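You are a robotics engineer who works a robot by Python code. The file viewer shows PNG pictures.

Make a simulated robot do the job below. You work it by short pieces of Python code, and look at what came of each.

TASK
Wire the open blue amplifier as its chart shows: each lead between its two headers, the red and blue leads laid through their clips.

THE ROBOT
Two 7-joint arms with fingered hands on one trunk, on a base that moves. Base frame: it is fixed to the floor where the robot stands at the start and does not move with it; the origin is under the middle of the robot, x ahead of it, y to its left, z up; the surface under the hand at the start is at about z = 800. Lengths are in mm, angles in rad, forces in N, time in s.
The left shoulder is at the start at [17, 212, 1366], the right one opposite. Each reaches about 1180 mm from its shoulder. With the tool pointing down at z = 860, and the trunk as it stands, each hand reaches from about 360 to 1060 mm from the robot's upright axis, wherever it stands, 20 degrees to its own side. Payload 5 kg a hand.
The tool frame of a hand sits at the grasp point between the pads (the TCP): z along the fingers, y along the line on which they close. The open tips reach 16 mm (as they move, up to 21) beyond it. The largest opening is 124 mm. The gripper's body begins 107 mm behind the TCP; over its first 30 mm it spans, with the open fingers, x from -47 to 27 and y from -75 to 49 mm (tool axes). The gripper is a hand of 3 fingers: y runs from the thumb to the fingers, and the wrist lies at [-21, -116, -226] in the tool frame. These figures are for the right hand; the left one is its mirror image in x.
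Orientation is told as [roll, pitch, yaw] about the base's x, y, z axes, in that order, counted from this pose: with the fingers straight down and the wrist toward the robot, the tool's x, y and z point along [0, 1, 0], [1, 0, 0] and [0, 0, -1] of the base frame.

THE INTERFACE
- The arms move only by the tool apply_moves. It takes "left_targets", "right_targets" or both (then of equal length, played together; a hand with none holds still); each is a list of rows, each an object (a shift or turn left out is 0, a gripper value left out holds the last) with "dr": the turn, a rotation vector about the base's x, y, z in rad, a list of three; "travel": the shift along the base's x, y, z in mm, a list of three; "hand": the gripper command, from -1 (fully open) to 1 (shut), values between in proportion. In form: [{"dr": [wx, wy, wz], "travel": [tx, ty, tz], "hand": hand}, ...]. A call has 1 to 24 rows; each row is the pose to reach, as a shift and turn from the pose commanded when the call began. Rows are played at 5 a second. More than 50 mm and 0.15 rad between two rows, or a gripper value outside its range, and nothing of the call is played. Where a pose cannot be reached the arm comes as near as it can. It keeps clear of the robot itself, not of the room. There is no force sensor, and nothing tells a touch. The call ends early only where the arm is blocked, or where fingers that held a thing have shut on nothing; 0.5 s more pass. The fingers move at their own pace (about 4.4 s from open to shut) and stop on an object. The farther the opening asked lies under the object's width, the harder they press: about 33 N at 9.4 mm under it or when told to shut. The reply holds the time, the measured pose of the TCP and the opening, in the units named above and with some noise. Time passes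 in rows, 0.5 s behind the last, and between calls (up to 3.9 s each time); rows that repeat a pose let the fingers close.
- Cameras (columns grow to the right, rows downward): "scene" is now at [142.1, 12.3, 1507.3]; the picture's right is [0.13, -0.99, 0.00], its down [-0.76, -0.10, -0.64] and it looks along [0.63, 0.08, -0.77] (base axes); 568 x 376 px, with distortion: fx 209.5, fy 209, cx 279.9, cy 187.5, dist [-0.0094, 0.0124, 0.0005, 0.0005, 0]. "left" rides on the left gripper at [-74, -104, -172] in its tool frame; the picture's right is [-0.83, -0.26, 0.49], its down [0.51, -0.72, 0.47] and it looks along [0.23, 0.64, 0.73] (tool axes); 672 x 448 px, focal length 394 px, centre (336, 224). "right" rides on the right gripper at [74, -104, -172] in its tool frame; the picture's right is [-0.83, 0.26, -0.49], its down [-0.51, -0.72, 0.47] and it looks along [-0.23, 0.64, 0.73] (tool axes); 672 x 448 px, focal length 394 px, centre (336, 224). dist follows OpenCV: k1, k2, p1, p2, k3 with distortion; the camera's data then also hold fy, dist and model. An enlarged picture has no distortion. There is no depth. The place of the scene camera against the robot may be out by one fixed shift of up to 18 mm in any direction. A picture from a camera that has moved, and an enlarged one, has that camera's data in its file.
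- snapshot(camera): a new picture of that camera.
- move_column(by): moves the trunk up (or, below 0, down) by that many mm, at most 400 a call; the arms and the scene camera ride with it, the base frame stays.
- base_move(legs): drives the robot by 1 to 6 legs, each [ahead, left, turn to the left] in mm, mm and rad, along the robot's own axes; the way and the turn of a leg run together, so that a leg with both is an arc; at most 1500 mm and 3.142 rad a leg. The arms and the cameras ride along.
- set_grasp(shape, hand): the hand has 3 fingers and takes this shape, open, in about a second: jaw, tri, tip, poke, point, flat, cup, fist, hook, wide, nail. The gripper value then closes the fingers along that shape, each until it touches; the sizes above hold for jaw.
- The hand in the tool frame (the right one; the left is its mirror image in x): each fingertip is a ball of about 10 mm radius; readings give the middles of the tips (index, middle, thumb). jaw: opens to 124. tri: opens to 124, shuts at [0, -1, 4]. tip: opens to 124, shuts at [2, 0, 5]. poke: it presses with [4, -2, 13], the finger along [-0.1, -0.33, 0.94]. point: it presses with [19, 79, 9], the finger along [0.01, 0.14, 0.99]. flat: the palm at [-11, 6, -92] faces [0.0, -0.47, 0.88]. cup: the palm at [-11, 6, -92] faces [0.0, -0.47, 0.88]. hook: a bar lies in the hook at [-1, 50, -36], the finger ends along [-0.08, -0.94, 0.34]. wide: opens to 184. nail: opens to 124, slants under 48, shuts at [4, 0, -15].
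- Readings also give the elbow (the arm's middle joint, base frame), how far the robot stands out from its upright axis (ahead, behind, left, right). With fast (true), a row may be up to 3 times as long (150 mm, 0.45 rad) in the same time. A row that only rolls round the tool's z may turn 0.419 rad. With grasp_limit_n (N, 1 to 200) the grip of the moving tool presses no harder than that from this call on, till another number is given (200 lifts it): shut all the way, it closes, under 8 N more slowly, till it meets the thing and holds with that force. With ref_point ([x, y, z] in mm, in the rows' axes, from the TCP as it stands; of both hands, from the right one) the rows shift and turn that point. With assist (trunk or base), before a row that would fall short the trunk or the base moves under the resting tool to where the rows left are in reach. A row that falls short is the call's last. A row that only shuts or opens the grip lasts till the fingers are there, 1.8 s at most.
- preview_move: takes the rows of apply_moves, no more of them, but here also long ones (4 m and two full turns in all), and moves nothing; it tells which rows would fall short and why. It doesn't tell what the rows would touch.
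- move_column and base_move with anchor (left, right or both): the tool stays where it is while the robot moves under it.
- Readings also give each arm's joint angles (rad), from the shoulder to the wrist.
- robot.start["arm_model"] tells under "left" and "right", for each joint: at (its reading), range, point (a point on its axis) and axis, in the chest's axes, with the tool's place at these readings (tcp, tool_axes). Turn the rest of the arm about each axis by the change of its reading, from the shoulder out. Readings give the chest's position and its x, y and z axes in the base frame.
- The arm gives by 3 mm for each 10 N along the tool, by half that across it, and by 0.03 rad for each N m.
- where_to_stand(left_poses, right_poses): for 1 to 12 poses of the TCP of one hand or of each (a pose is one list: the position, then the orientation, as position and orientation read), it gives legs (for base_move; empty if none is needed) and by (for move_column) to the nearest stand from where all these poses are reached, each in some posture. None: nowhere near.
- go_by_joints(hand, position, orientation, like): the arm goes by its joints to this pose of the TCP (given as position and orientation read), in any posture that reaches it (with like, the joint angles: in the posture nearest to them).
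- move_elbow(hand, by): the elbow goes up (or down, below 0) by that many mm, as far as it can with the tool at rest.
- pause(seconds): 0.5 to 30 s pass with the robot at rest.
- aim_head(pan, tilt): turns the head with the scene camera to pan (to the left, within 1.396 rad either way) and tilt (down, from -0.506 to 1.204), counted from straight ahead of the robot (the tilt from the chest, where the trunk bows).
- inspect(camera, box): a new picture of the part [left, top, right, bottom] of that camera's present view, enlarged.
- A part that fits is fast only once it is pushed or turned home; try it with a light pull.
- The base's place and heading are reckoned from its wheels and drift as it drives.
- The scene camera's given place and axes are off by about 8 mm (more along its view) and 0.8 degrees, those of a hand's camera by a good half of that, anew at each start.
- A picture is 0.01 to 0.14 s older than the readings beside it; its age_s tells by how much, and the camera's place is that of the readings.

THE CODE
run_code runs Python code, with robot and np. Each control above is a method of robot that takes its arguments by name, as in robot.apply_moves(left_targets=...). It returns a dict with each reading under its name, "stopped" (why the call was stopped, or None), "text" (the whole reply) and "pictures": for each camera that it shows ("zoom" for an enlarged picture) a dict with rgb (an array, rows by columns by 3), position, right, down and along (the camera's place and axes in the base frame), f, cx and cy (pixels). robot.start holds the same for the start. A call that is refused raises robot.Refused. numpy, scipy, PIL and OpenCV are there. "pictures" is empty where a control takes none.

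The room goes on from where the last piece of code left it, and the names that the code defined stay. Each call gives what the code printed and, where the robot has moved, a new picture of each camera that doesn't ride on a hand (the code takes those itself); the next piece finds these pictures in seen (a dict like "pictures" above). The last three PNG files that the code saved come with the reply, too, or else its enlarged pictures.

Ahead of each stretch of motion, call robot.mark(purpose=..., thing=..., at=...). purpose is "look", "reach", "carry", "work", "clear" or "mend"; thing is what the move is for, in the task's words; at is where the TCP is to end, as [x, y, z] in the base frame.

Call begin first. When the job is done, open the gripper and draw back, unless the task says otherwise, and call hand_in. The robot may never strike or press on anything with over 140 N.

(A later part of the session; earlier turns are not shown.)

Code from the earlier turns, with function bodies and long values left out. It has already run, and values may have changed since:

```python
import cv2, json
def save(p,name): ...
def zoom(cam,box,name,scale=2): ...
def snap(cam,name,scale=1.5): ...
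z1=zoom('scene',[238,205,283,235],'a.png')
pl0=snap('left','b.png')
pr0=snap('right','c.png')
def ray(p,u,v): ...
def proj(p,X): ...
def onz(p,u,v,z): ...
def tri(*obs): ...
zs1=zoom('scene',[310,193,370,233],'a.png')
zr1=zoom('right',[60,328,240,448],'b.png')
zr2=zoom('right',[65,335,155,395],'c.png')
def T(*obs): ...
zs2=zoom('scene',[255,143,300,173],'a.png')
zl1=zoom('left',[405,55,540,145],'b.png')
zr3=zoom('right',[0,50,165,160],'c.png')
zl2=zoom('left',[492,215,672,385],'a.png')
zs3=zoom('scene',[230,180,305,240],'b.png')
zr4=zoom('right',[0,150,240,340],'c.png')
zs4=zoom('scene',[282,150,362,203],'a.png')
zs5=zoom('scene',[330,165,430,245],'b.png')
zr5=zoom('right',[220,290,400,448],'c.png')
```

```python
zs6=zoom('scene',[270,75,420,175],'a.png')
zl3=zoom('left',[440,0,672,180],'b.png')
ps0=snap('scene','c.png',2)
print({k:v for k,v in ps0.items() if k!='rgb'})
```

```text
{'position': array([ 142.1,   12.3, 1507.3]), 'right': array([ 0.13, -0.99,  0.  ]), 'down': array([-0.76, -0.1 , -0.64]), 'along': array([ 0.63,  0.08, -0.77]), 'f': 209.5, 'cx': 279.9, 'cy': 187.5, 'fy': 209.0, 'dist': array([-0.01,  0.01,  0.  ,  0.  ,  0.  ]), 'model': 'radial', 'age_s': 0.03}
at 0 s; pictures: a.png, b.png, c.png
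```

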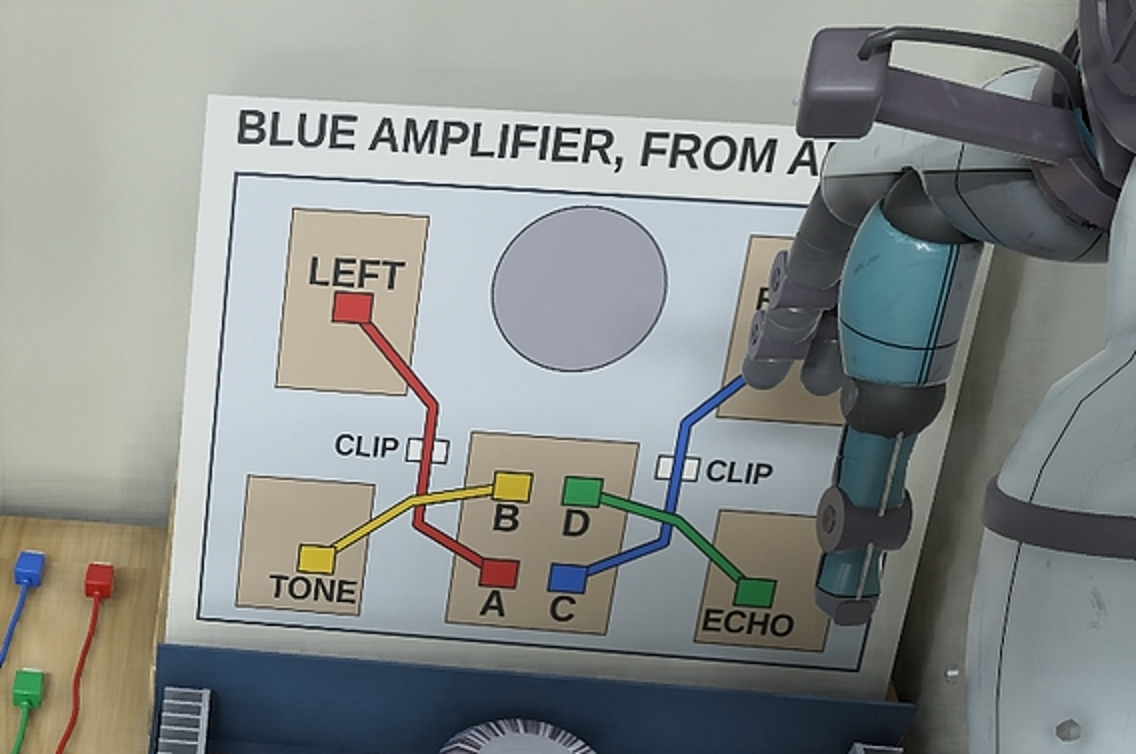

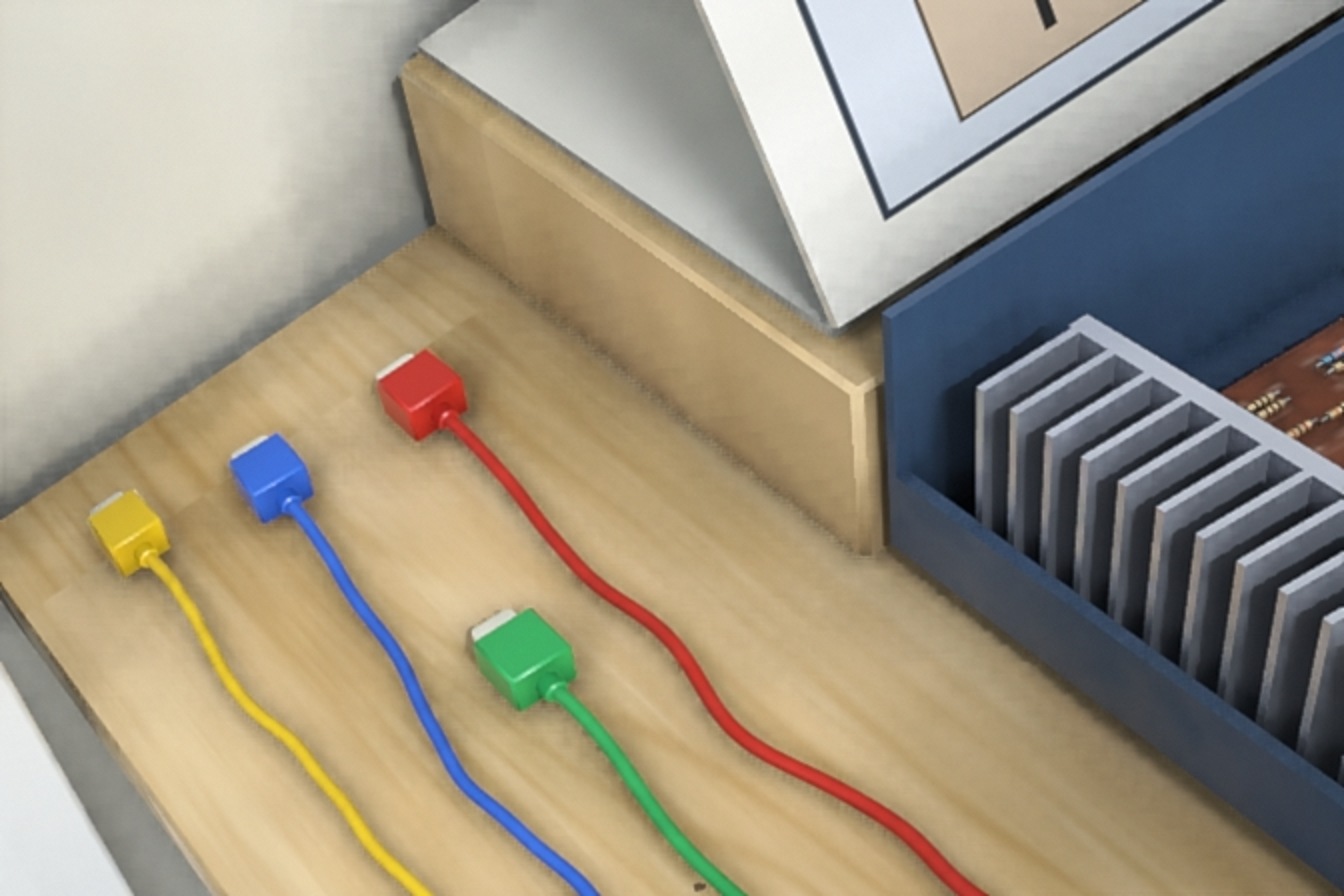

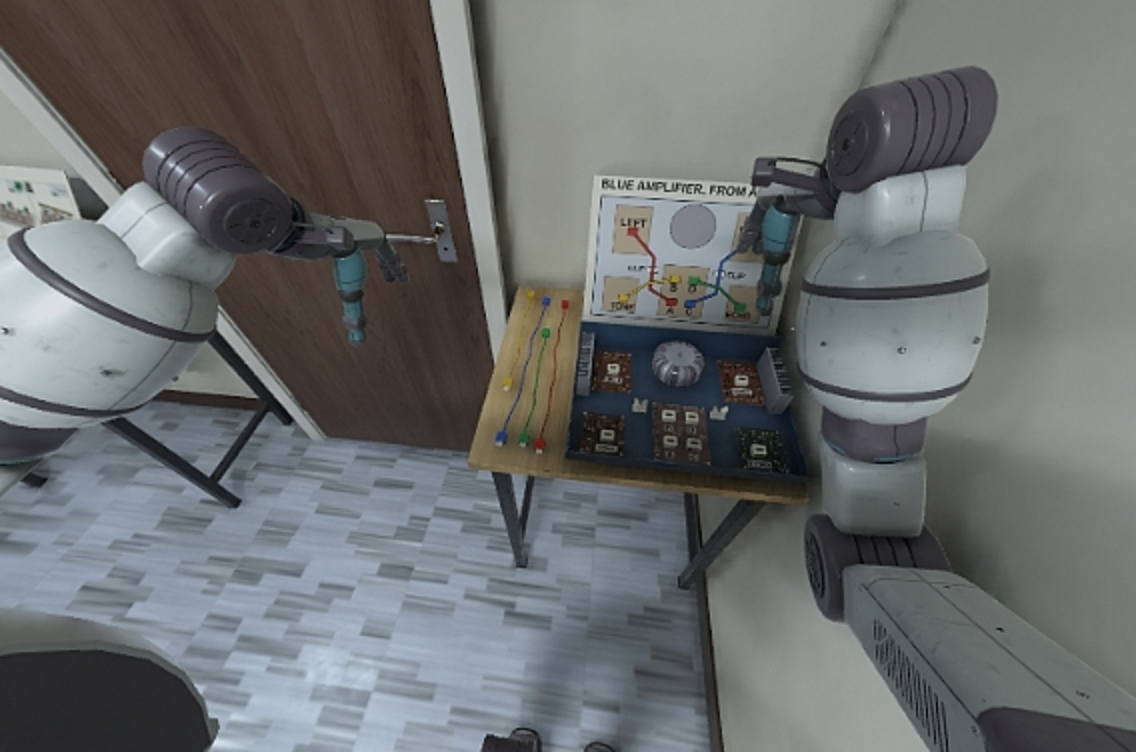

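```python
from scipy.spatial.transform import Rotation as Rot
from scipy.optimize import least_squares
for p in (z1,zs1,zs2,zs3,zs4,zs5,zs6,ps0): p['cam']='scene'
for p in (zr1,zr2,zr3,zr4,zr5,pr0): p['cam']='right'
for p in (zl1,zl2,zl3,pl0): p['cam']='left'
OBS=[]  # name,pic,u,v
def add(name,*obs,s=2):
    for p,u,v in obs: OBS.append((name,p,u/s,v/s))
add('hB',(zs1,464,266),(zr1,541,553));add('hD',(zs1,679,287),(zr1,840,669))
add('hA',(zs1,479.5,512.5));add('hC',(zs1,704,535.5))
add('hLEFT',(zs4,351,480),(zr4,431,552));add('hRIGHT',(zs5,483,230),(zr5,590,403));add('hECHO',(zs5,566,562));add('hTONE',(zs3,1021,464))
add('b_mFL',(zs1,305,154),(zr1,471,247));add('b_mFR',(zs1,793,198),(zr1,1121,513))
add('b_lFL',(zs4,221,353),(zr4,413,312));add('b_lFR',(zs4,481,375),(zr4,714,459));add('b_lNL',(zs4,194,636),(zr4,82,689));add('b_lNR',(zs4,477,661),(zr4,450,843))
add('b_rFL',(zs5,369,142),(zr5,505,117));add('b_rNL',(zs5,400,337),(zr5,328,587));add('b_rFR',(zs5,548,155),(zr5,787,256))
add('cL_tl',(zs1,147,108),(zr1,171,170));add('cL_tr',(zs1,260,118),(zr1,346,237));add('cR_tl',(zs1,896,178),(zr1,1215,592));add('cR_tr',(zs1,1014,187),(zr5,289,707))
add('lipLn',(zs1,182,182),(zr1,191,285));add('lipRn',(zs1,204,184),(zr1,228,301));add('lipLf',(zs1,184,143),(zr1,238,216));add('lipRf',(zs1,205,145),(zr1,271,228))
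add('cLbase_nl',(zs1,117,231),(zr1,96,297));add('cLbase_nr',(zs1,248,243),(zr1,290,374))
for n,a,b,c in [('pYf_nl',(214,120),(194,548),(280,110)),('pYf_nr',(298,125),(291,491),(383,170)),('pYf_fl',(229,66),(147,491),(358,58)),('pYf_fr',(311,70),(238,430),(458,116)),
 ('pBf_nl',(409,184),(480,445),(471,297)),('pBf_nr',(495,190),(582,381),(566,357)),('pBf_fl',(430,128),(428,377),(553,246)),('pBf_fr',(512,134),(527,317),(646,303)),
 ('pGf_nl',(402,591),(1000,811),(49,757)),('pGf_nr',(495,597),(1113,743),(165,822)),('pGf_fl',(417,525),(917,736),(145,682)),('pGf_fr',(506,531),(1031,668),(257,742))]:
    add(n,(zs2,*a),(zl1,*b),(zr3,*c))
add('pRf_nl',(zs2,644,225),(zl1,790,273));add('pRf_nr',(zs2,734,231),(zl1,893,208));add('pRf_fl',(zs2,656,168),(zl1,723,212));add('pRf_fr',(zs2,740,173),(zl1,823,149))
add('pBn_fl',(z1,283,266),(zl2,1126,654));add('pBn_fr',(z1,390,279),(zl2,1232,615));add('pBn_nl',(z1,247,368),(zl2,1203,763));add('pBn_nr',(z1,361,381),(zl2,1314,720))
add('pYn_fl',(zs3,377,112),(zl2,586,129));add('pYn_fr',(zs3,427,116),(zl2,660,92));add('pYn_nl',(zs3,364,153),(zl2,642,194));add('pYn_nr',(zs3,416,157),(zl2,719,157))
add('pGn_fl',(z1,556,285));add('pGn_fr',(z1,667,295));add('pGn_nl',(z1,535,389));add('pGn_nr',(z1,651,400))
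add('pRn_fl',(z1,757,360));add('pRn_fr',(z1,870,370));add('pRn_nl',(z1,737,467));add('pRn_nr',(z1,857,479))
add('t_spot',(zs3,360,205),(zl2,674,266))
add('bolt',(zs4,824,382),(zr4,1017,675))
add('backwall_l',(zs4,118,148),(zr4,315,42),(zl3,884,312))
add('sink_fr',(zs4,218,235),(zr4,399,199),(zl3,1088,315));add('sink_fl',(zs4,133,231),(zr4,286,149),(zl3,976,386))
add('chart_bl',(zs4,194,101),(zr4,482,22),(zl3,887,216));add('chart_tone',(zs4,266,76),(zr4,579,35),(zl3,962,121))
add('chart_tone_r',(zs4,500,94),(zr4,849,181));add('chart_main',(zs4,663,106),(zr4,1024,274))
add('chart_LEFT',(zs6,352,308));add('chart_LEFT',(pr0,336,75),s=1.5)
add('chart_LEFTtr',(zs6,429,217));add('chart_LEFTtr',(pr0,411,43),s=1.5)
GROUPS={'h':('hA','hB','hC','hD','hLEFT','hRIGHT','hECHO','hTONE')}
def grp(n):
    if n in GROUPS['h']: return 'h'
    if n.startswith('b_'): return 'b'
    if n[0]=='p' and n[3]=='_': return 'p'
    if n.startswith('t_'): return 't'
    if n[:4] in('cL_t','cR_t'): return 'c'
    return None
CAL={'scene':np.zeros(6),'left':np.zeros(6),'right':np.zeros(6)}
def fix(p,c=None):
    c=CAL[p['cam']] if c is None else c
    Rm=np.column_stack([p['right'],p['down'],p['along']])
    R2=Rm@Rot.from_rotvec(c[3:]).as_matrix()
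    q={k:v for k,v in p.items()};q['position']=p['position']+Rm@c[:3];q['right'],q['down'],q['along']=R2.T
    return q
def BA():
    names=sorted({o[0] for o in OBS});G=['h','b','p','t','c'];g0={'h':825,'b':812,'p':813,'t':800,'c':838}
    X0=[]
    for n in names:
        ob=[(o[1],o[2],o[3]) for o in OBS if o[0]==n]
        X0.append(tri(*ob)[0] if len(ob)>1 else onz(*ob[0],g0[grp(n)]))
    cams=['scene','left','right']
    x0=np.r_[np.zeros(18),[g0[g] for g in G],np.ravel(X0)]
    def res(x):
        cal={c:x[6*i:6*i+6]*np.array([1,1,1,.001,.001,.001]) for i,c in enumerate(cams)}
        g=dict(zip(G,x[18:23]));X=dict(zip(names,x[23:].reshape(-1,3)));r=[];cache={}
        for n,p,u,v in OBS:
            if id(p) not in cache: cache[id(p)]=fix(p,cal[p['cam']])
            r+=list((proj(cache[id(p)],X[n])-[u,v])/1.0)
        for n in names:
            if grp(n): r.append((X[n][2]-g[grp(n)])/0.2)
        r+=list(x[:3]/10)+list(x[3:6]/10)+list(x[6:9]/3)+list(x[9:12]/6)+list(x[12:15]/3)+list(x[15:18]/6)
        return np.array(r)
    s=least_squares(res,x0)
    x=s.x
    for i,c in enumerate(cams): CAL[c]=x[6*i:6*i+6]*np.array([1,1,1,.001,.001,.001]);print(c,x[6*i:6*i+6])
    print(dict(zip(G,x[18:23].round(1))),'rms',np.sqrt(np.mean(s.fun**2)))
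    return dict(zip(names,x[23:].reshape(-1,3)))
PT=BA()
for n,v in PT.items(): print(n,v.round(1))
f=fix(ps0)
for n,u,v,z in [('wall base',712,750,0),('wall base',697,590,0),('door base',330,440,0),('door base',470,452,0),('table nl',469,462,800),('table nr',808,497,800),('table fl',518,287,800),('leg',520,565,0),('leg',685,585,0),('robot foot',520,730,0)]:
    print(n,onz(f,u/2,v/2,z))
```

```text
scene [ -2.13   4.08  -0.45   9.09  -8.96 -11.02]
left [ 1.61 -0.41  5.23 -3.99  2.49 -3.55]
right [ 1.38 -0.18 -5.29  1.32 -5.98  9.33]
{'h': np.float64(835.4), 'b': np.float64(823.0), 'p': np.float64(820.1), 't': np.float64(806.2), 'c': np.float64(847.1)} rms 0.5219729566450023
b_lFL [795.4  29.4 823. ]
b_lFR [797.5 -52.6 823. ]
b_lNL [680.4  26.5 823. ]
b_lNR [682.7 -55.6 823. ]
b_mFL [664.7 -98.4 823. ]
b_mFR [ 667.3 -201.4  823.1]
b_rFL [ 802.1 -240.6  823. ]
b_rFR [ 804.1 -322.4  823. ]
b_rNL [ 687.6 -243.1  823. ]
backwall_l [812.8  66.2 890.1]
bolt [ 758.9 -147.4  874.5]
cL_tl [653.4 -61.4 847.1]
cL_tr [654.4 -85.  847.1]
cLbase_nl [641.  -59.5 819.4]
cLbase_nr [641.3 -86.9 820.2]
cR_tl [ 657.3 -215.1  847.1]
cR_tr [ 658.5 -239.   847.1]
chart_LEFT [ 936.9  -21.6 1037.4]
chart_LEFTtr [ 959.7  -56.6 1080.1]
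chart_bl [843.1  45.6 885.1]
chart_main [851.4 -97.8 893.6]
chart_tone [848.2  24.2 893.4]
chart_tone_r [850.3 -48.  893.2]
hA [ 571.5 -130.5  835.4]
hB [ 630.8 -128.8  835.4]
hC [ 572.5 -174.   835.4]
hD [ 631.7 -172.5  835.4]
hECHO [ 575.2 -290.4  835.4]
hLEFT [736.8 -14.4 835.4]
hRIGHT [ 743.1 -281.2  835.4]
hTONE [568.5 -13.9 835.4]
lipLf [653.7 -70.7 836.3]
lipLn [643.9 -70.7 835.5]
lipRf [654.  -75.1 836. ]
lipRn [644.  -75.7 835.3]
pBf_fl [968. 175. 820.]
pBf_fr [967.7 158.2 820. ]
pBf_nl [949.  175.9 820.1]
pBf_nr [948.6 158.7 820.2]
pBn_fl [555.1 194.  820. ]
pBn_fr [554.5 177.  820.1]
pBn_nl [536.2 195.2 820. ]
pBn_nr [536.1 177.5 820.1]
pGf_fl [852.4 157.4 820. ]
pGf_fr [852.6 140.6 820. ]
pGf_nl [833.2 156.6 820.2]
pGf_nr [833.5 139.8 820.1]
pGn_fl [557.4 151.7 820.1]
pGn_fr [558.  134.5 820.1]
pGn_nl [538.8 151.1 820.1]
pGn_nr [539.5 133.4 820.1]
pRf_fl [962.6 127.4 820.1]
pRf_fr [962.9 110.7 820. ]
pRf_nl [943.6 126.9 820.1]
pRf_nr [944.1 109.8 820. ]
pRn_fl [548.7 118.8 820.1]
pRn_fr [549.4 101.6 820.1]
pRn_nl [530.  118.5 820.1]
pRn_nr [530.5 100.4 820.1]
pYf_fl [981.8 219.2 820.1]
pYf_fr [982.5 202.2 820. ]
pYf_nl [963.5 218.7 820.2]
pYf_nr [963.6 201.5 820.1]
pYn_fl [687.4 212.3 820.1]
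pYn_fr [687.4 195.6 820.1]
pYn_nl [668.7 211.6 820.1]
pYn_nr [668.6 194.8 820.1]
sink_fl [792.7  59.1 875.3]
sink_fr [794.4  33.3 875.2]
t_spot [657.6 212.7 806.2]
wall base [ 156.45 -393.92    0.  ]
wall base [ 547.15 -381.77    0.  ]
door base [ 910.   1093.04    0.  ]
door base [938.99 499.25   0.  ]
table nl [492.52 237.2  800.  ]
table nr [ 511.65 -375.71  800.  ]
table fl [1019.9   254.89  800.  ]
leg [539.96 208.74   0.  ]
leg [ 556.85 -343.55    0.  ]
robot foot [120.92 121.64   0.  ]
at 0 s; pictures: none, as the robot has not moved
```

```python
AM=robot.start['arm_model']
S=dict(robot.start)
R0=np.array([[0,1,0],[1,0,0],[0,0,-1.]]).T
def ori2R(o): return Rot.from_euler('xyz',o).as_matrix()@R0
def R2ori(R): return Rot.from_matrix(R@R0.T).as_euler('xyz')
def rv(v): return Rot.from_rotvec(np.array(v,float)).as_matrix()
def chest(s=None):
    s=s or S
    return np.array(s['chest position'],float),np.array(s['chest axes'],float).T
def fk(h,q,ch=None):
    m=AM[h];cp,cR=ch or chest()
    R=np.eye(3);t=np.zeros(3);pts=[];axs=[]
    for i in range(7):
        a=np.array(m['axis'][i]);a=a/np.linalg.norm(a);p=np.array(m['point'][i])
        pts.append(cp+cR@(R@p+t));axs.append(cR@R@a)
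        th=q[i]-m['at'][i];K=np.array([[0,-a[2],a[1]],[a[2],0,-a[0]],[-a[1],a[0],0]])
        Ri=np.eye(3)+np.sin(th)*K+(1-np.cos(th))*K@K
        t=t+R@(p-Ri@p);R=R@Ri
    return cp+cR@(R@np.array(m['tcp'])+t),cR@R@np.array(m['tool_axes']).T,np.array(pts),np.array(axs)
def ik(h,P,R,q0,ch=None,elbow=None,w=0.5):
    rg=np.array(AM[h]['range']);q0=np.clip(np.array(q0,float),rg[:,0]+1e-3,rg[:,1]-1e-3)
    def res(q):
        p,r,pts,_=fk(h,q,ch)
        e=np.r_[p-P,300*Rot.from_matrix(r@R.T).as_rotvec(),w*(q-q0)]
        if elbow is not None: e=np.r_[e,0.02*(pts[3]-elbow)]
        return e
    s=least_squares(res,q0,bounds=(rg[:,0],rg[:,1]))
    return s.x,np.linalg.norm(s.fun[:6])
for h in('left','right'):
    p,r,pts,_=fk(h,S[h+'_joint angles']);print(p,S[h+'_position'],pts[3],pts[5])
def Rtool(yaw,beta):
    # yaw about z (0: wrist to robot), beta: lean of the fingers toward the tool's upright +x
    return rv([0,0,yaw])@R0@rv([0,beta,0])
d=np.radians
print(Rtool(d(-90),d(45)))
cp,cR=chest()
for sh in ([100,100,0],[100,60,0]):
  ch=(cp+sh,cR);q=S['left_joint angles'];Pp=np.array(S['left_position'])+sh;Rp=R0
  print(sh)
  for n,P,y,b in [('Rf',(953,119,815),-90,45),('A',(571,-130,848),-90,-45),('Rn',(540,110,815),-90,-45),('LEFT',(737,-14,848),-90,45),('clipL',(649,-73,830),-90,0),('Bf',(958,167,815),-90,45),('C',(572,-174,848),-90,-45),('Bn',(545,176,815),-135,-45),('RIGHT',(743,-281,848),-90,45),('clipR',(653,-227,830),-90,0),('Yf',(973,210,815),-90,45),('TONE',(568,-14,848),-90,-45),('Yn',(678,203,815),-130,-45),('B',(631,-129,848),-90,45),('Gf',(843,149,815),-90,45),('D',(632,-172,848),-90,-45),('ECHO',(575,-290,848),-90,-45),('ECHO',(575,-290,848),-90,45)]:
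    R=Rtool(d(y),d(b));P=np.array(P,float);dv=Rot.from_matrix(R@Rp.T).as_rotvec()
    for s in np.linspace(0,1,7)[1:]:
        q,e=ik('left',Pp+(P-Pp)*s,rv(dv*s)@Rp,q,ch)
    Pp,Rp=P,R;pts=fk('left',q,ch)[2]
    print(n,round(e,1),q,pts[3].round(),pts[5].round())
```

```text
[ 573.15  354.46 1095.76] [573.4, 355.0, 1094.8] [ 135.18  611.65 1129.7 ] [ 457.64  375.73 1321.44]
[ 665.24 -193.85 1144.72] [665.6, -195.1, 1142.4] [ 316.24 -313.25 1006.38] [ 549.37 -215.37 1370.17]
[[ 0.71  0.    0.71]
 [ 0.   -1.    0.  ]
 [ 0.71  0.   -0.71]]
[100, 100, 0]
Rf 0.0 [ 0.97  0.43 -1.06  1.23  1.14 -0.5  -1.35] [ 448.  482. 1065.] [809. 235. 990.]
A 0.0 [ 0.95  0.09 -1.12  1.19  1.69 -1.41 -0.47] [ 463.  324. 1035.] [746. -14. 992.]
Rn 0.0 [ 0.82  0.51 -1.05  1.48  1.77 -1.48 -0.61] [ 389.  518. 1030.] [715. 226. 959.]
LEFT 0.0 [ 0.73  0.43 -1.07  1.81  0.37 -0.77 -0.65] [365. 481. 993.] [ 593.  102. 1023.]
clipL 0.0 [ 0.85  0.27 -1.05  1.61  1.05 -1.18 -0.58] [ 423.  408. 1011.] [ 670.   43. 1056.]
Bf 0.0 [ 0.91  0.45 -0.92  1.23  1.22 -0.56 -1.52] [ 429.  494. 1052.] [814. 283. 990.]
C 0.0 [ 0.93 -0.02 -1.04  1.11  1.59 -1.45 -0.47] [ 454.  273. 1028.] [747. -58. 992.]
Bn 0.0 [ 0.96  0.36 -1.2   1.31  1.65 -2.01 -1.09] [ 450.  447. 1049.] [750. 134. 959.]
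RIGHT 0.0 [ 0.81 -0.1  -1.15  1.36  0.14 -0.81 -0.54] [407. 233. 993.] [ 599. -165. 1023.]
clipR 0.0 [ 0.83 -0.07 -0.98  1.34  0.86 -1.22 -0.6 ] [ 421.  249. 1002.] [ 674. -111. 1056.]
Yf 0.0 [ 0.86  0.42 -0.73  1.17  1.25 -0.67 -1.7 ] [ 417.  484. 1035.] [829. 326. 990.]
TONE 0.0 [ 0.81  0.24 -0.91  1.37  1.59 -1.58 -0.49] [413. 398. 999.] [743. 102. 992.]
Yn 0.0 [ 1.18  0.21 -1.33  0.76  1.72 -2.01 -1.39] [ 521.  375. 1117.] [886. 180. 959.]
B 0.0 [ 0.64  0.25 -1.18  1.88  0.07 -0.94 -0.47] [340. 399. 951.] [ 487.  -13. 1023.]
Gf 0.0 [ 0.98  0.67 -1.29  1.59  0.8  -0.4  -0.82] [ 409.  582. 1099.] [699. 265. 990.]
D 0.0 [ 1.11 -0.05 -1.23  0.86  1.84 -1.39 -0.63] [ 504.  253. 1091.] [807. -56. 992.]
ECHO 0.0 [ 1.09 -0.24 -1.27  0.76  1.8  -1.3  -0.57] [ 484.  165. 1095.] [ 750. -174.  992.]
ECHO 0.0 [ 1.01 -0.02 -1.66  1.66 -0.02 -1.04  0.11] [ 466.  267. 1042.] [ 431. -174. 1023.]
[100, 60, 0]
Rf 0.0 [ 0.94  0.47 -0.99  1.25  1.21 -0.53 -1.46] [ 434.  460. 1060.] [809. 235. 990.]
A 0.0 [ 0.93  0.16 -1.1   1.26  1.69 -1.43 -0.47] [ 455.  318. 1030.] [746. -14. 992.]
Rn 0.0 [ 0.8   0.56 -1.01  1.49  1.79 -1.51 -0.64] [ 376.  502. 1035.] [715. 226. 959.]
LEFT 0.0 [ 0.69  0.49 -1.01  1.85  0.43 -0.76 -0.72] [345. 468. 994.] [ 593.  102. 1023.]
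clipL 0.0 [ 0.82  0.33 -1.01  1.66  1.08 -1.2  -0.62] [ 409.  398. 1009.] [ 670.   43. 1056.]
Bf 0.0 [ 0.88  0.48 -0.85  1.23  1.28 -0.6  -1.62] [ 415.  469. 1047.] [814. 283. 990.]
C 0.0 [ 0.9   0.05 -1.01  1.18  1.59 -1.48 -0.47] [ 446.  266. 1018.] [747. -58. 992.]
Bn 0.0 [ 0.97  0.43 -1.21  1.34  1.66 -2.01 -1.12] [ 443.  439. 1058.] [750. 134. 959.]
RIGHT 0.0 [ 0.78 -0.02 -1.13  1.45  0.17 -0.82 -0.58] [401. 229. 983.] [ 599. -165. 1023.]
clipR 0.0 [ 0.82  0.01 -0.97  1.42  0.89 -1.24 -0.61] [417. 245. 994.] [ 674. -111. 1056.]
Yf 0.0 [ 0.84  0.45 -0.68  1.17  1.31 -0.7  -1.78] [ 408.  459. 1035.] [829. 326. 990.]
TONE 0.0 [ 0.8   0.3  -0.89  1.4   1.62 -1.6  -0.51] [ 404.  388. 1001.] [743. 102. 992.]
Yn 0.0 [ 1.19  0.27 -1.36  0.8   1.74 -2.01 -1.42] [ 518.  365. 1121.] [886. 180. 959.]
B 0.0 [ 0.62  0.33 -1.15  1.94  0.11 -0.92 -0.5 ] [329. 395. 954.] [ 487.  -13. 1023.]
Gf 0.0 [ 1.    0.73 -1.32  1.6   0.91 -0.36 -0.9 ] [ 400.  567. 1116.] [699. 265. 990.]
D 0.0 [ 1.12  0.04 -1.29  0.95  1.91 -1.37 -0.62] [ 509.  257. 1092.] [807. -56. 992.]
ECHO 0.0 [ 1.1  -0.13 -1.33  0.9   1.86 -1.27 -0.54] [ 495.  176. 1089.] [ 750. -174.  992.]
ECHO 0.0 [ 1.01  0.06 -1.66  1.75 -0.02 -1.04  0.11] [ 469.  267. 1041.] [ 431. -174. 1023.]
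at 0 s; pictures: none, as the robot has not moved
```

```python
from matplotlib.path import Path as MPath
```

```text
Traceback (most recent call last):
  File "code10", line 2, in <module>
    from matplotlib.path import Path as MPath
ModuleNotFoundError: No module named 'matplotlib'
at 0 s; pictures: none, as the robot has not moved
```

```python
def camtool(h,p,s):
    R=ori2R(s[h+'_orientation']);P=np.array(s[h+'_position'])
    return R.T@(p['position']-P),R.T@np.column_stack([p['right'],p['down'],p['along']])
CT={'right':camtool('right',pr0,S),'left':camtool('left',pl0,S)}
def vcam(h,P,R):
    c,A=CT[h];A=R@A
    return dict(position=P+R@c,right=A[:,0],down=A[:,1],along=A[:,2],f=394.1,cx=336.,cy=224.,cam=h)
free=(np.array([(0,0),(1008,0),(1008,215),(740,145),(650,150),(500,300),(505,480),(400,660),(400,672),(0,672)])/1.5).astype(np.float32)
ch=(cp+[120,80,0],cR);qr0=np.array(S['right_joint angles']);rg=np.array(AM['right']['range'])
tg=[PT[n] for n in GROUPS['h']]+[PT[n]+[0,0,40] for n in GROUPS['h']]
handpts=np.array([[x,y,z] for x in(-37,31) for y in(-83,91) for z in(-159,15)])
def res(q,pr=False):
    P,R,pts,_=fk('right',q,ch);c=vcam('right',P,R);r=[]
    for t in tg:
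        u=proj(c,t);dd=cv2.pointPolygonTest(free,(float(u[0]),float(u[1])),True);r.append(max(0,20-dd))
    hp=P+handpts@R.T
    r+=list(np.maximum(0,-345-hp[:,1]))+list(np.maximum(0,hp[:,0]-440))
    r+=[max(0,-265-pts[3][1]),max(0,-265-pts[5][1]),max(0,pts[3][1]+200),max(0,-170-pts[3][0])]
    for X,rad in [(c['position'],170),(pts[5],230),(P+R@[0,-20,-120],200),(P+R@[0,80,0],150)]:
        for W in ([431,-174,1023],[430,-186,917],[431,-174,1100]): r.append(max(0,rad-np.linalg.norm(X-W)))
    r+=[0.3*(c['position'][2]-1030),0.2*(c['position'][0]-300)]
    r+=list(12*(q-qr0))
    if pr: print(q,'P',P,R2ori(R),'elbow',pts[3],'wrist',pts[5],'cam',c['position'],[proj(c,t).round() for t in tg[:8]],proj(c,[540,110,815]))
    return np.array(r)
best=[]
for q0 in ([-0.4,0.2,0,2.2,0,-0.5,0],[-0.5,0.2,0,2.4,0.2,-1,0.5],[-0.5,0.2,0,2.0,0.2,0,-0.5]):
    s=least_squares(res,q0,bounds=(rg[:,0]+.1,rg[:,1]-.1),diff_step=1e-3);print(s.cost);res(s.x,True);best.append((s.cost,s.x))
```

```text
637.5859616263481
[ 0.02  0.21 -1.37  2.16 -1.08 -1.83  1.95] P [353.53 202.76 840.42] [ 0.48 -0.15 -0.79] elbow [  69.93 -199.14  896.41] wrist [ 165.21  218.14 1010.76] cam [ 250.69  286.37 1010.88] [array([477.,  86.]), array([444.,  69.]), array([499.,  81.]), array([466.,  66.]), array([331.,  51.]), array([465.,  36.]), array([552.,  71.]), array([406.,  99.])] [321.16 148.28]
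636.2603640722215
[ 0.05  0.22 -1.4   2.15 -1.06 -1.86  1.96] P [353.62 204.03 840.75] [ 0.48 -0.15 -0.79] elbow [  82.37 -199.12  894.82] wrist [ 165.56  220.16 1011.29] cam [ 251.25  288.13 1011.24] [array([477.,  86.]), array([444.,  69.]), array([499.,  81.]), array([466.,  66.]), array([331.,  50.]), array([464.,  36.]), array([552.,  71.]), array([406.,  99.])] [321.64 148.22]
2631.0123171917253
[-0.74  0.32 -0.18  2.12  0.66  0.04  0.09] P [361.13 -30.25 743.41] [ 0.69 -0.36 -0.25] elbow [-205.84 -275.38 1062.68] wrist [ 162.24 -143.72  854.22] cam [192.24 -41.16 877.49] [array([459.,  73.]), array([444.,  67.]), array([509.,  71.]), array([487.,  65.]), array([338.,  63.]), array([550.,  53.]), array([644.,  65.]), array([329.,  79.])] [187.79 113.14]
at 0 s; pictures: none, as the robot has not moved
```

```python
def res(q,pr=False):
    P,R,pts,_=fk('right',q,ch);c=vcam('right',P,R);r=[]
    for t in tg:
        u=proj(c,t) if (t-c['position'])@c['along']>20 else np.array([3000,3000.]);dd=cv2.pointPolygonTest(free,(float(u[0]),float(u[1])),True);r.append(max(0,15-dd))
    hp=P+handpts@R.T
    r+=list(np.maximum(0,-345-hp[:,1]))+list(np.maximum(0,hp[:,0]-450))+list(np.maximum(0,hp[:,1]-30))
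    r+=[max(0,-265-pts[3][1]),max(0,-265-pts[5][1]),max(0,pts[3][1]+200),max(0,-200-pts[3][0]),max(0,c['position'][1]+10)]
    for X,rad in [(c['position'],170),(pts[5],230),(P+R@[0,-20,-120],180),(P+R@[0,80,0],130)]:
        for W in ([431,-174,1023],[430,-186,917],[431,-174,1100]): r.append(max(0,rad-np.linalg.norm(X-W)))
    r+=[0.2*(c['position'][2]-1030),0.2*(c['position'][0]-300)]
    r+=list(8*(q-qr0))
    if pr: print(q,'P',P.round(),R2ori(R),'elbow',pts[3].round(),'wrist',pts[5].round(),'cam',c['position'].round(),[tuple(proj(c,t).astype(int).tolist()) for t in tg[:8]],proj(c,[540,110,815]))
    return np.array(r)
best=[];rng=np.random.default_rng(0)
for i in range(25):
    q0=[rng.uniform(-.8,.3),0.25,rng.uniform(-.5,.3),rng.uniform(1.8,2.4),rng.uniform(-2,2),rng.uniform(-1.8,1),rng.uniform(-2,2)]
    s=least_squares(res,q0,bounds=(rg[:,0]+.1,rg[:,1]-.1),diff_step=1e-3,max_nfev=60);best.append((s.cost,s.x))
best.sort(key=lambda b:b[0])
for c,x in best[:12]: print(round(c));res(x,True)
```

```text
473
[-0.68  0.18 -0.46  2.36  2.03  0.83  0.32] P [425. -51. 883.] [ 1.5   0.91 -1.46] elbow [-200. -200. 1031.] wrist [191.  -1. 972.] cam [ 258.  -74. 1019.] [(244, 233), (219, 254), (225, 191), (203, 215), (222, 367), (139, 167), (177, 81), (296, 354)] [392.53 479.58]
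474
[-0.65  0.18 -0.48  2.29  1.91  0.9   0.27] P [425. -57. 861.] [ 1.44  0.73 -1.5 ] elbow [-190. -200. 1022.] wrist [194.   7. 946.] cam [ 262.  -56. 1003.] [(236, 248), (210, 267), (225, 203), (201, 226), (194, 390), (151, 174), (198, 93), (269, 383)] [352.47 545.03]
483
[-0.67  0.18 -0.46  2.32  1.95  0.8   0.44] P [425. -50. 878.] [ 1.59  0.94 -1.41] elbow [-199. -200. 1031.] wrist [188.   1. 956.] cam [ 251.  -75. 1004.] [(243, 234), (222, 254), (223, 191), (204, 216), (232, 364), (141, 170), (170, 83), (301, 352)] [401.3  474.36]
490
[-0.71  0.3  -0.45  2.38  2.12  0.7   0.41] P [413. -44. 885.] [ 1.61  1.02 -1.24] elbow [-200. -260. 1050.] wrist [173. -36. 968.] cam [ 248. -105. 1010.] [(228, 201), (204, 217), (206, 157), (185, 178), (212, 319), (113, 121), (147, 34), (283, 316)] [371.7  423.09]
511
[-0.68  0.17 -0.43  2.22  1.7   0.79  0.35] P [419. -61. 851.] [ 1.5   0.59 -1.39] elbow [-201. -200. 1032.] wrist [178.  -5. 911.] cam [246. -53. 981.] [(246, 243), (223, 258), (242, 198), (220, 217), (195, 373), (186, 161), (234, 89), (257, 380)] [312.37 558.01]
578
[-0.7   0.32 -0.58  2.41 -1.45 -0.61 -1.77] P [404. -17. 968.] [-2.92  1.18  0.22] elbow [-200. -265. 1052.] wrist [151.  -2. 992.] cam [205. -97. 993.] [(220, 122), (216, 144), (176, 98), (177, 124), (285, 210), (92, 115), (42, 28), (328, 178)] [445.95 210.25]
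676
[-0.76  0.31 -0.23  2.3  -0.34 -0.33  1.06] P [363. -20. 780.] [ 0.57 -0.22 -0.28] elbow [-212. -269. 1067.] wrist [ 178. -113.  928.] cam [217. -11. 939.] [(462, 88), (444, 70), (510, 88), (487, 70), (331, 45), (544, 48), (636, 89), (331, 86)] [184.2  118.96]
676
[-0.76  0.31 -0.23  2.3  -0.34 -0.33  1.06] P [363. -20. 780.] [ 0.57 -0.22 -0.28] elbow [-212. -269. 1067.] wrist [ 178. -113.  928.] cam [217. -11. 939.] [(462, 88), (444, 70), (510, 88), (487, 70), (331, 45), (544, 48), (636, 89), (331, 86)] [184.21 118.97]
716
[-0.77  0.31 -0.25  2.33 -0.6  -0.41  1.34] P [364. -29. 787.] [ 0.57 -0.21 -0.38] elbow [-215. -271. 1071.] wrist [ 172. -103.  937.] cam [221.  -6. 948.] [(424, 89), (406, 71), (470, 88), (446, 70), (291, 47), (498, 45), (584, 85), (296, 92)] [146.2  132.08]
796
[-0.75  0.12  0.24  2.11  1.39 -0.48  0.88] P [ 392. -168.  783.] [ 1.44  0.78 -0.81] elbow [-221. -199. 1054.] wrist [ 176. -269.  871.] cam [ 270. -276.  925.] [(128, 254), (106, 229), (127, 200), (104, 181), (82, 290), (67, 37), (124, 29), (131, 378)] [165.62 492.64]
818
[-0.74  0.12  0.24  2.08  1.6  -0.53  0.78] P [ 391. -158.  790.] [ 1.61  0.85 -0.68] elbow [-219. -198. 1051.] wrist [ 173. -271.  858.] cam [ 266. -284.  914.] [(148, 243), (127, 220), (141, 192), (119, 173), (115, 276), (66, 30), (114, 20), (166, 357)] [210.05 457.55]
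845
[-0.74  0.12  0.23  2.06  1.78 -0.58  0.72] P [ 388. -149.  802.] [ 1.82  0.92 -0.51] elbow [-218. -199. 1050.] wrist [ 170. -271.  848.] cam [ 262. -292.  903.] [(170, 231), (148, 209), (155, 182), (134, 165), (147, 261), (65, 26), (103, 13), (201, 335)] [253.72 421.44]
at 0 s; pictures: none, as the robot has not moved
```

```python
SH=np.array([110,100,0.]);ch=(cp+SH,cR)
res_=res
def res2(q,pr=False):
    r=list(res_(q,pr));P,R,pts,_=fk('right',q,ch);c=vcam('right',P,R)
    for s in(0.3,0.6,1): r.append(max(0,225-np.linalg.norm((pts[3]+(pts[5]-pts[3])*s-SH)[:2])))
    r.append(max(0,960-c['position'][2]))
    return np.array(r)
b2=[]
for c,x in best[:14]:
    s=least_squares(res2,x,bounds=(rg[:,0]+.1-1e-6,rg[:,1]-.1+1e-6),diff_step=1e-3,max_nfev=150);b2.append((s.cost,s.x))
b2.sort(key=lambda b:b[0])
for c,x in b2[:12]: print(round(c));res2(x,True)
```

```text
714
[-0.75  0.35 -0.19  2.35 -0.21 -0.41  1.  ] P [361. -18. 793.] [ 0.57 -0.18 -0.28] elbow [-214. -271. 1068.] wrist [ 181. -112.  947.] cam [221. -10. 957.] [(462, 91), (445, 71), (510, 91), (487, 71), (332, 43), (546, 45), (635, 92), (332, 91)] [187.94 124.95]
714
[-0.75  0.35 -0.19  2.35 -0.21 -0.41  1.  ] P [361. -18. 793.] [ 0.57 -0.18 -0.28] elbow [-214. -271. 1068.] wrist [ 181. -112.  947.] cam [221. -10. 957.] [(462, 91), (445, 71), (510, 91), (487, 71), (332, 43), (546, 45), (635, 92), (332, 91)] [187.94 124.93]
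714
[-0.75  0.35 -0.19  2.35 -0.21 -0.41  1.  ] P [361. -18. 793.] [ 0.57 -0.18 -0.28] elbow [-214. -271. 1068.] wrist [ 181. -112.  947.] cam [221. -10. 957.] [(462, 91), (445, 71), (510, 91), (487, 71), (332, 43), (546, 45), (635, 92), (332, 91)] [187.94 124.93]
714
[-0.75  0.35 -0.19  2.35 -0.21 -0.41  1.  ] P [361. -18. 793.] [ 0.57 -0.18 -0.28] elbow [-214. -271. 1068.] wrist [ 181. -112.  947.] cam [221. -10. 957.] [(462, 91), (445, 71), (510, 91), (487, 71), (332, 43), (546, 45), (635, 92), (332, 91)] [187.94 124.92]
755
[-0.74  0.35 -0.22  2.24  2.32  0.54 -0.01] P [ 399. -102.  793.] [ 1.27  0.71 -1.28] elbow [-210. -270. 1064.] wrist [ 170. -110.  902.] cam [ 261. -144.  953.] [(129, 247), (101, 247), (129, 189), (101, 196), (65, 356), (63, 98), (127, 36), (131, 405)] [177.41 579.4 ]
755
[-0.74  0.35 -0.22  2.24  2.32  0.54 -0.01] P [ 399. -102.  792.] [ 1.27  0.7  -1.28] elbow [-211. -270. 1064.] wrist [ 170. -110.  902.] cam [ 261. -144.  953.] [(129, 247), (101, 247), (129, 189), (101, 196), (64, 356), (63, 97), (127, 36), (131, 405)] [176.56 579.84]
755
[-0.74  0.35 -0.22  2.24  2.32  0.53 -0.01] P [ 399. -102.  793.] [ 1.28  0.71 -1.28] elbow [-211. -270. 1064.] wrist [ 170. -110.  902.] cam [ 261. -144.  953.] [(130, 247), (102, 247), (129, 189), (101, 196), (65, 356), (63, 97), (127, 35), (132, 405)] [178.28 578.7 ]
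755
[-0.74  0.35 -0.22  2.24  2.32  0.54 -0.01] P [ 399. -102.  792.] [ 1.27  0.7  -1.28] elbow [-211. -270. 1064.] wrist [ 170. -110.  902.] cam [ 261. -144.  953.] [(129, 247), (101, 247), (129, 189), (101, 196), (64, 356), (63, 97), (127, 36), (131, 406)] [176.43 580.02]
760
[-0.74  0.35 -0.22  2.24  2.29  0.51  0.03] P [ 400. -100.  796.] [ 1.3   0.71 -1.25] elbow [-211. -270. 1065.] wrist [ 168. -110.  901.] cam [ 259. -144.  953.] [(138, 244), (111, 244), (137, 186), (110, 193), (77, 351), (72, 96), (134, 34), (142, 399)] [188.11 567.95]
892
[-0.74  0.36 -0.22  2.25 -0.83 -0.48 -2.9 ] P [406. -97. 813.] [ 1.45  0.91 -1.24] elbow [-211. -271. 1065.] wrist [ 170. -108.  908.] cam [ 255. -161.  953.] [(163, 265), (138, 268), (147, 211), (124, 221), (133, 368), (61, 131), (104, 61), (203, 403)] [281.33 537.12]
999
[-0.74  0.16  0.29  2.17  1.23 -0.55  1.08] P [ 390. -171.  799.] [ 1.35  0.8  -0.85] elbow [-228. -198. 1055.] wrist [ 180. -272.  901.] cam [ 278. -276.  951.] [(134, 252), (108, 227), (136, 198), (108, 178), (73, 288), (67, 33), (140, 30), (131, 375)] [161.88 489.68]
1000
[-0.74  0.16  0.29  2.16  1.23 -0.54  1.08] P [ 390. -171.  798.] [ 1.35  0.79 -0.86] elbow [-228. -198. 1055.] wrist [ 180. -272.  900.] cam [ 278. -276.  950.] [(133, 252), (107, 227), (135, 198), (107, 179), (72, 288), (67, 33), (140, 30), (130, 376)] [160.05 490.95]
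at 0 s; pictures: none, as the robot has not moved
```

```python
PR=np.array([372,-15,812.]);OR=[0.57,-0.26,-0.32]
qpark,e=ik('right',PR,ori2R(OR),[-0.75,0.35,-0.19,2.35,-0.21,-0.41,1.0],ch);print(e);res_(qpark,True)
hpj=np.array([[x,y,z] for x in(-30,25) for y in(-83,91) for z in(-60,15)])
for s in np.linspace(0,1,15):
    P,R,pts,_=fk('right',qr0+(qpark-qr0)*s,ch);hp=P+hpj@R.T
    clr=min(np.hypot(max(0,495-x),max(0,z-840)) for x,y,z in hp)
    print(round(s,2),P.round(),'clr',round(clr),'max x',hp[:,0].max().round(),'elbow',pts[3].round(),'wrist',pts[5].round())
import inspect as _i
print([m for m in dir(robot) if not m.startswith('_')])
```

```text
0.00023560136703190825
[-0.77  0.26 -0.18  2.37 -0.28 -0.36  0.98] P [372. -15. 812.] [ 0.57 -0.26 -0.32] elbow [-229. -231. 1067.] wrist [178. -98. 955.] cam [221.   2. 965.] [(450, 132), (432, 112), (495, 132), (472, 112), (322, 84), (523, 87), (609, 133), (327, 132)] [185.15 164.75]
0.0 [ 775.  -94. 1145.] clr 290 max x 866.0 elbow [ 426. -213. 1006.] wrist [ 659. -115. 1370.]
0.07 [ 773.  -91. 1095.] clr 236 max x 865.0 elbow [ 384. -214.  975.] wrist [ 649. -114. 1316.]
0.14 [ 764.  -88. 1048.] clr 186 max x 858.0 elbow [ 339. -216.  949.] wrist [ 633. -113. 1264.]
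0.21 [ 751.  -86. 1003.] clr 138 max x 845.0 elbow [ 291. -217.  929.] wrist [ 612. -111. 1215.]
0.29 [733. -84. 962.] clr 94 max x 828.0 elbow [ 241. -218.  913.] wrist [ 586. -110. 1169.]
0.36 [710. -81. 925.] clr 54 max x 805.0 elbow [ 189. -220.  904.] wrist [ 556. -108. 1126.]
0.43 [683. -78. 893.] clr 19 max x 778.0 elbow [ 137. -221.  900.] wrist [ 522. -107. 1088.]
0.5 [652. -74. 865.] clr 0 max x 747.0 elbow [  85. -222.  902.] wrist [ 485. -106. 1054.]
0.57 [618. -69. 842.] clr 0 max x 712.0 elbow [  34. -223.  909.] wrist [ 445. -105. 1025.]
0.64 [581. -63. 824.] clr 0 max x 675.0 elbow [ -17. -224.  923.] wrist [ 402. -103. 1000.]
0.71 [542. -56. 811.] clr 0 max x 636.0 elbow [ -65. -226.  942.] wrist [ 358. -102.  981.]
0.79 [501. -47. 803.] clr 0 max x 594.0 elbow [-111. -227.  966.] wrist [ 314. -101.  967.]
0.86 [458. -38. 801.] clr 0 max x 552.0 elbow [-154. -228.  995.] wrist [ 268. -100.  958.]
0.93 [415. -27. 804.] clr 0 max x 508.0 elbow [-194. -229. 1029.] wrist [223. -99. 954.]
1.0 [372. -15. 812.] clr 31 max x 464.0 elbow [-229. -231. 1067.] wrist [178. -98. 955.]
['Refused', 'start']
at 0 s; pictures: none, as the robot has not moved
```

```python
def upd(r):
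    global S
    S={**S,**{k:v for k,v in r.items() if k not in('pictures',)}}
    return r
def show():
    print('t',S['t'],'stopped',S['stopped'],'| L',S['left_position'],S['left_orientation'],'w',S['left_width'],'q',S['left_joint angles'],'elb',S['left_elbow'],'chest',S['chest position'])
robot.mark(purpose='reach',thing='stand at the amplifier, clear of the wall',at=[683,455,1095])
r=upd(robot.base_move(legs=[[110,100,0]]));print(r['text'])
def rows_for(h,poses,hands=None,start=None):
    P0,Rs=start or (np.array(S[h+'_position']),ori2R(S[h+'_orientation']))
    out=[]
    for i,(P,R) in enumerate(poses):
        row={'travel':[float(v) for v in P-P0],'dr':[float(v) for v in Rot.from_matrix(R@Rs.T).as_rotvec()]}
        if hands is not None and hands[i] is not None: row['hand']=float(hands[i])
        out.append(row)
    return out
r=robot.preview_move(right_targets=rows_for('right',[(np.array([440,-40,925.]),ori2R([0.4,-0.18,-0.22])),(PR,ori2R(OR))]))
print(r['text'],r.keys())
```

```text
t: 2.1
left_position: [680.2, 455.1, 1094.8]
left_orientation: [0.0, 0.0, 0.004]
left_width: 123.7
left_shape: jaw
left_fingertips: [[-8.6, 71.2, 3.7], [15.8, 70.3, 5.1], [-0.6, -72.1, 2.0]]
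left_joint angles: [0.511, 1.002, -0.169, 2.224, 0.831, -1.534, 0.625]
left_elbow: [241.9, 708.7, 1128.4]
right_position: [772.4, -94.3, 1143.5]
right_orientation: [0.0, 0.0, 0.004]
right_width: 123.6
right_shape: jaw
right_fingertips: [[9.1, 71.9, 3.9], [-16.0, 71.3, 5.4], [0.3, -71.9, 1.9]]
right_joint angles: [0.798, 0.225, -0.147, 2.068, 0.241, -1.995, 0.257]
right_elbow: [423.2, -215.1, 1009.0]
trunk travel left (down, up): [-549.0, 15.0]
robot x, y, heading: [106.1, 97.3, 0.003]
stands out: [761.0, 260.0, 709.0, 386.0]
chest position: [103.6, 98.0, 1369.8]
chest axes: [[0.9839, 0.0034, -0.1788], [-0.0034, 1.0, 0.0001], [0.1788, 0.0005, 0.9839]]
head pan, tilt: [0.129, 0.878]
right hand would fall short: row 1, 2 (row 1: joint 4 at its end (1 is at the shoulder); short by 189.0 mm and 0.227 rad; another posture of the arm reaches the last pose; with assist the robot looks for a place from which the rows are in reach)
right fingertips at the last pose, as now bent (base frame): [[440.0, -27.0, 832.0], [438.0, -48.0, 818.0], [307.0, 8.0, 792.0]] dict_keys(['stopped', 'text', 'right hand would fall short', 'right fingertips at the last pose, as now bent (base frame)', 'pictures'])
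at 2 s; pictures: scene
```

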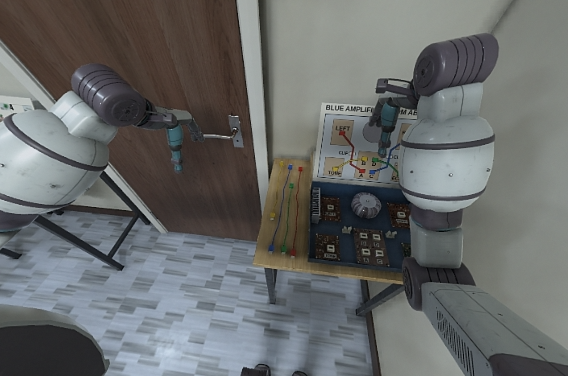

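```python
ch=chest()
qpark,e=ik('right',PR,ori2R(OR),qpark,ch)
def pathres(qv,pr=False):
    r=[]
    for a,b in((qr0,qv),(qv,qpark)):
        za=fk('right',a,ch)[0][2];zb=fk('right',b,ch)[0][2]
        for s in np.linspace(0,1,11):
            P,R,pts,_=fk('right',a+(b-a)*s,ch);hp=P+hpj@R.T
            clr=min(np.hypot(max(0,495-x),max(0,z-840))+min(0,max(495-x,z-840)) for x,y,z in hp)
            r+=[max(0,(60 if b is qv or s<.6 else 30)-clr),max(0,min(za,zb)-30-P[2]),max(0,-250-pts[3][1]),max(0,pts[5][1]+95),max(0,pts[3][1]+205)]
            if pr: print(round(s,2),P.round(),'clr',round(clr),'max x',hp[:,0].max().round(),'minz',hp[:,2].min().round(),'elbow',pts[3].round(),'wrist',pts[5].round())
    return np.r_[r,4*(qv-qr0),8*(qv-qpark)]
s=least_squares(pathres,[-0.3,0.25,-0.17,2.4,-0.1,-0.5,0.7],bounds=(rg[:,0]+.08,rg[:,1]-.08),diff_step=1e-3);qvia=s.x;print(qvia,qpark);pathres(qvia,True)
_z,_s=zoom,snap
def zoom(cam,box,name='a.png',scale=2):
    p=_z(cam,[int(round(b)) for b in box],name,scale);p['cam']=cam;p['S']=S;return p
def snap(cam,name='a.png',scale=2):
    p=_s(cam,name,scale);p['cam']=cam;p['S']=S;return p
pr1=snap('right','a.png')
```

```text
[-0.68  0.3  -0.2   2.43 -0.7   0.37  0.82] [-0.76  0.26 -0.18  2.37 -0.29 -0.37  0.98]
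0.0 [ 773.  -94. 1144.] clr 289 max x 864.0 minz 1129.0 elbow [ 424. -214. 1006.] wrist [ 657. -116. 1370.]
0.1 [ 786.  -95. 1094.] clr 227 max x 880.0 minz 1067.0 elbow [ 368. -218.  966.] wrist [ 639. -113. 1300.]
0.2 [ 788.  -98. 1052.] clr 173 max x 881.0 minz 1013.0 elbow [ 306. -221.  936.] wrist [ 612. -111. 1236.]
0.3 [ 777.  -99. 1020.] clr 131 max x 869.0 minz 971.0 elbow [ 240. -225.  914.] wrist [ 577. -109. 1177.]
0.4 [755. -95. 997.] clr 99 max x 842.0 minz 939.0 elbow [ 173. -229.  903.] wrist [ 536. -106. 1125.]
0.5 [722. -84. 983.] clr 77 max x 803.0 minz 917.0 elbow [ 104. -232.  902.] wrist [ 488. -104. 1081.]
0.6 [678. -65. 977.] clr 64 max x 753.0 minz 904.0 elbow [  36. -236.  911.] wrist [ 436. -102. 1045.]
0.7 [625. -38. 976.] clr 59 max x 696.0 minz 899.0 elbow [ -30. -239.  929.] wrist [ 381. -100. 1018.]
0.8 [561.  -5. 982.] clr 61 max x 628.0 minz 901.0 elbow [ -92. -243.  958.] wrist [ 325.  -98. 1000.]
0.9 [487.  33. 992.] clr 72 max x 551.0 minz 909.0 elbow [-149. -247.  995.] wrist [268. -97. 990.]
1.0 [ 404.   70. 1007.] clr 123 max x 465.0 minz 923.0 elbow [-200. -250. 1040.] wrist [212. -95. 989.]
0.0 [ 404.   70. 1007.] clr 123 max x 465.0 minz 923.0 elbow [-200. -250. 1040.] wrist [212. -95. 989.]
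0.1 [411.  60. 990.] clr 115 max x 477.0 minz 906.0 elbow [-203. -248. 1042.] wrist [209. -95. 985.]
0.2 [415.  49. 973.] clr 110 max x 487.0 minz 889.0 elbow [-206. -246. 1044.] wrist [206. -96. 982.]
0.3 [417.  39. 954.] clr 109 max x 494.0 minz 872.0 elbow [-209. -245. 1047.] wrist [203. -96. 978.]
0.4 [417.  29. 935.] clr 114 max x 499.0 minz 855.0 elbow [-212. -243. 1049.] wrist [199. -96. 975.]
0.5 [415.  19. 915.] clr 116 max x 500.0 minz 838.0 elbow [-215. -241. 1052.] wrist [196. -96. 971.]
0.6 [411.  11. 894.] clr 86 max x 497.0 minz 821.0 elbow [-218. -239. 1054.] wrist [193. -97. 968.]
0.7 [405.   3. 873.] clr 57 max x 492.0 minz 805.0 elbow [-221. -237. 1057.] wrist [189. -97. 964.]
0.8 [396.  -4. 852.] clr 29 max x 484.0 minz 790.0 elbow [-224. -235. 1059.] wrist [186. -97. 961.]
0.9 [385. -10. 832.] clr 23 max x 475.0 minz 776.0 elbow [-227. -234. 1062.] wrist [182. -98. 958.]
1.0 [372. -15. 812.] clr 31 max x 464.0 minz 763.0 elbow [-230. -232. 1064.] wrist [178. -98. 955.]
at 2 s; pictures: a.png
```

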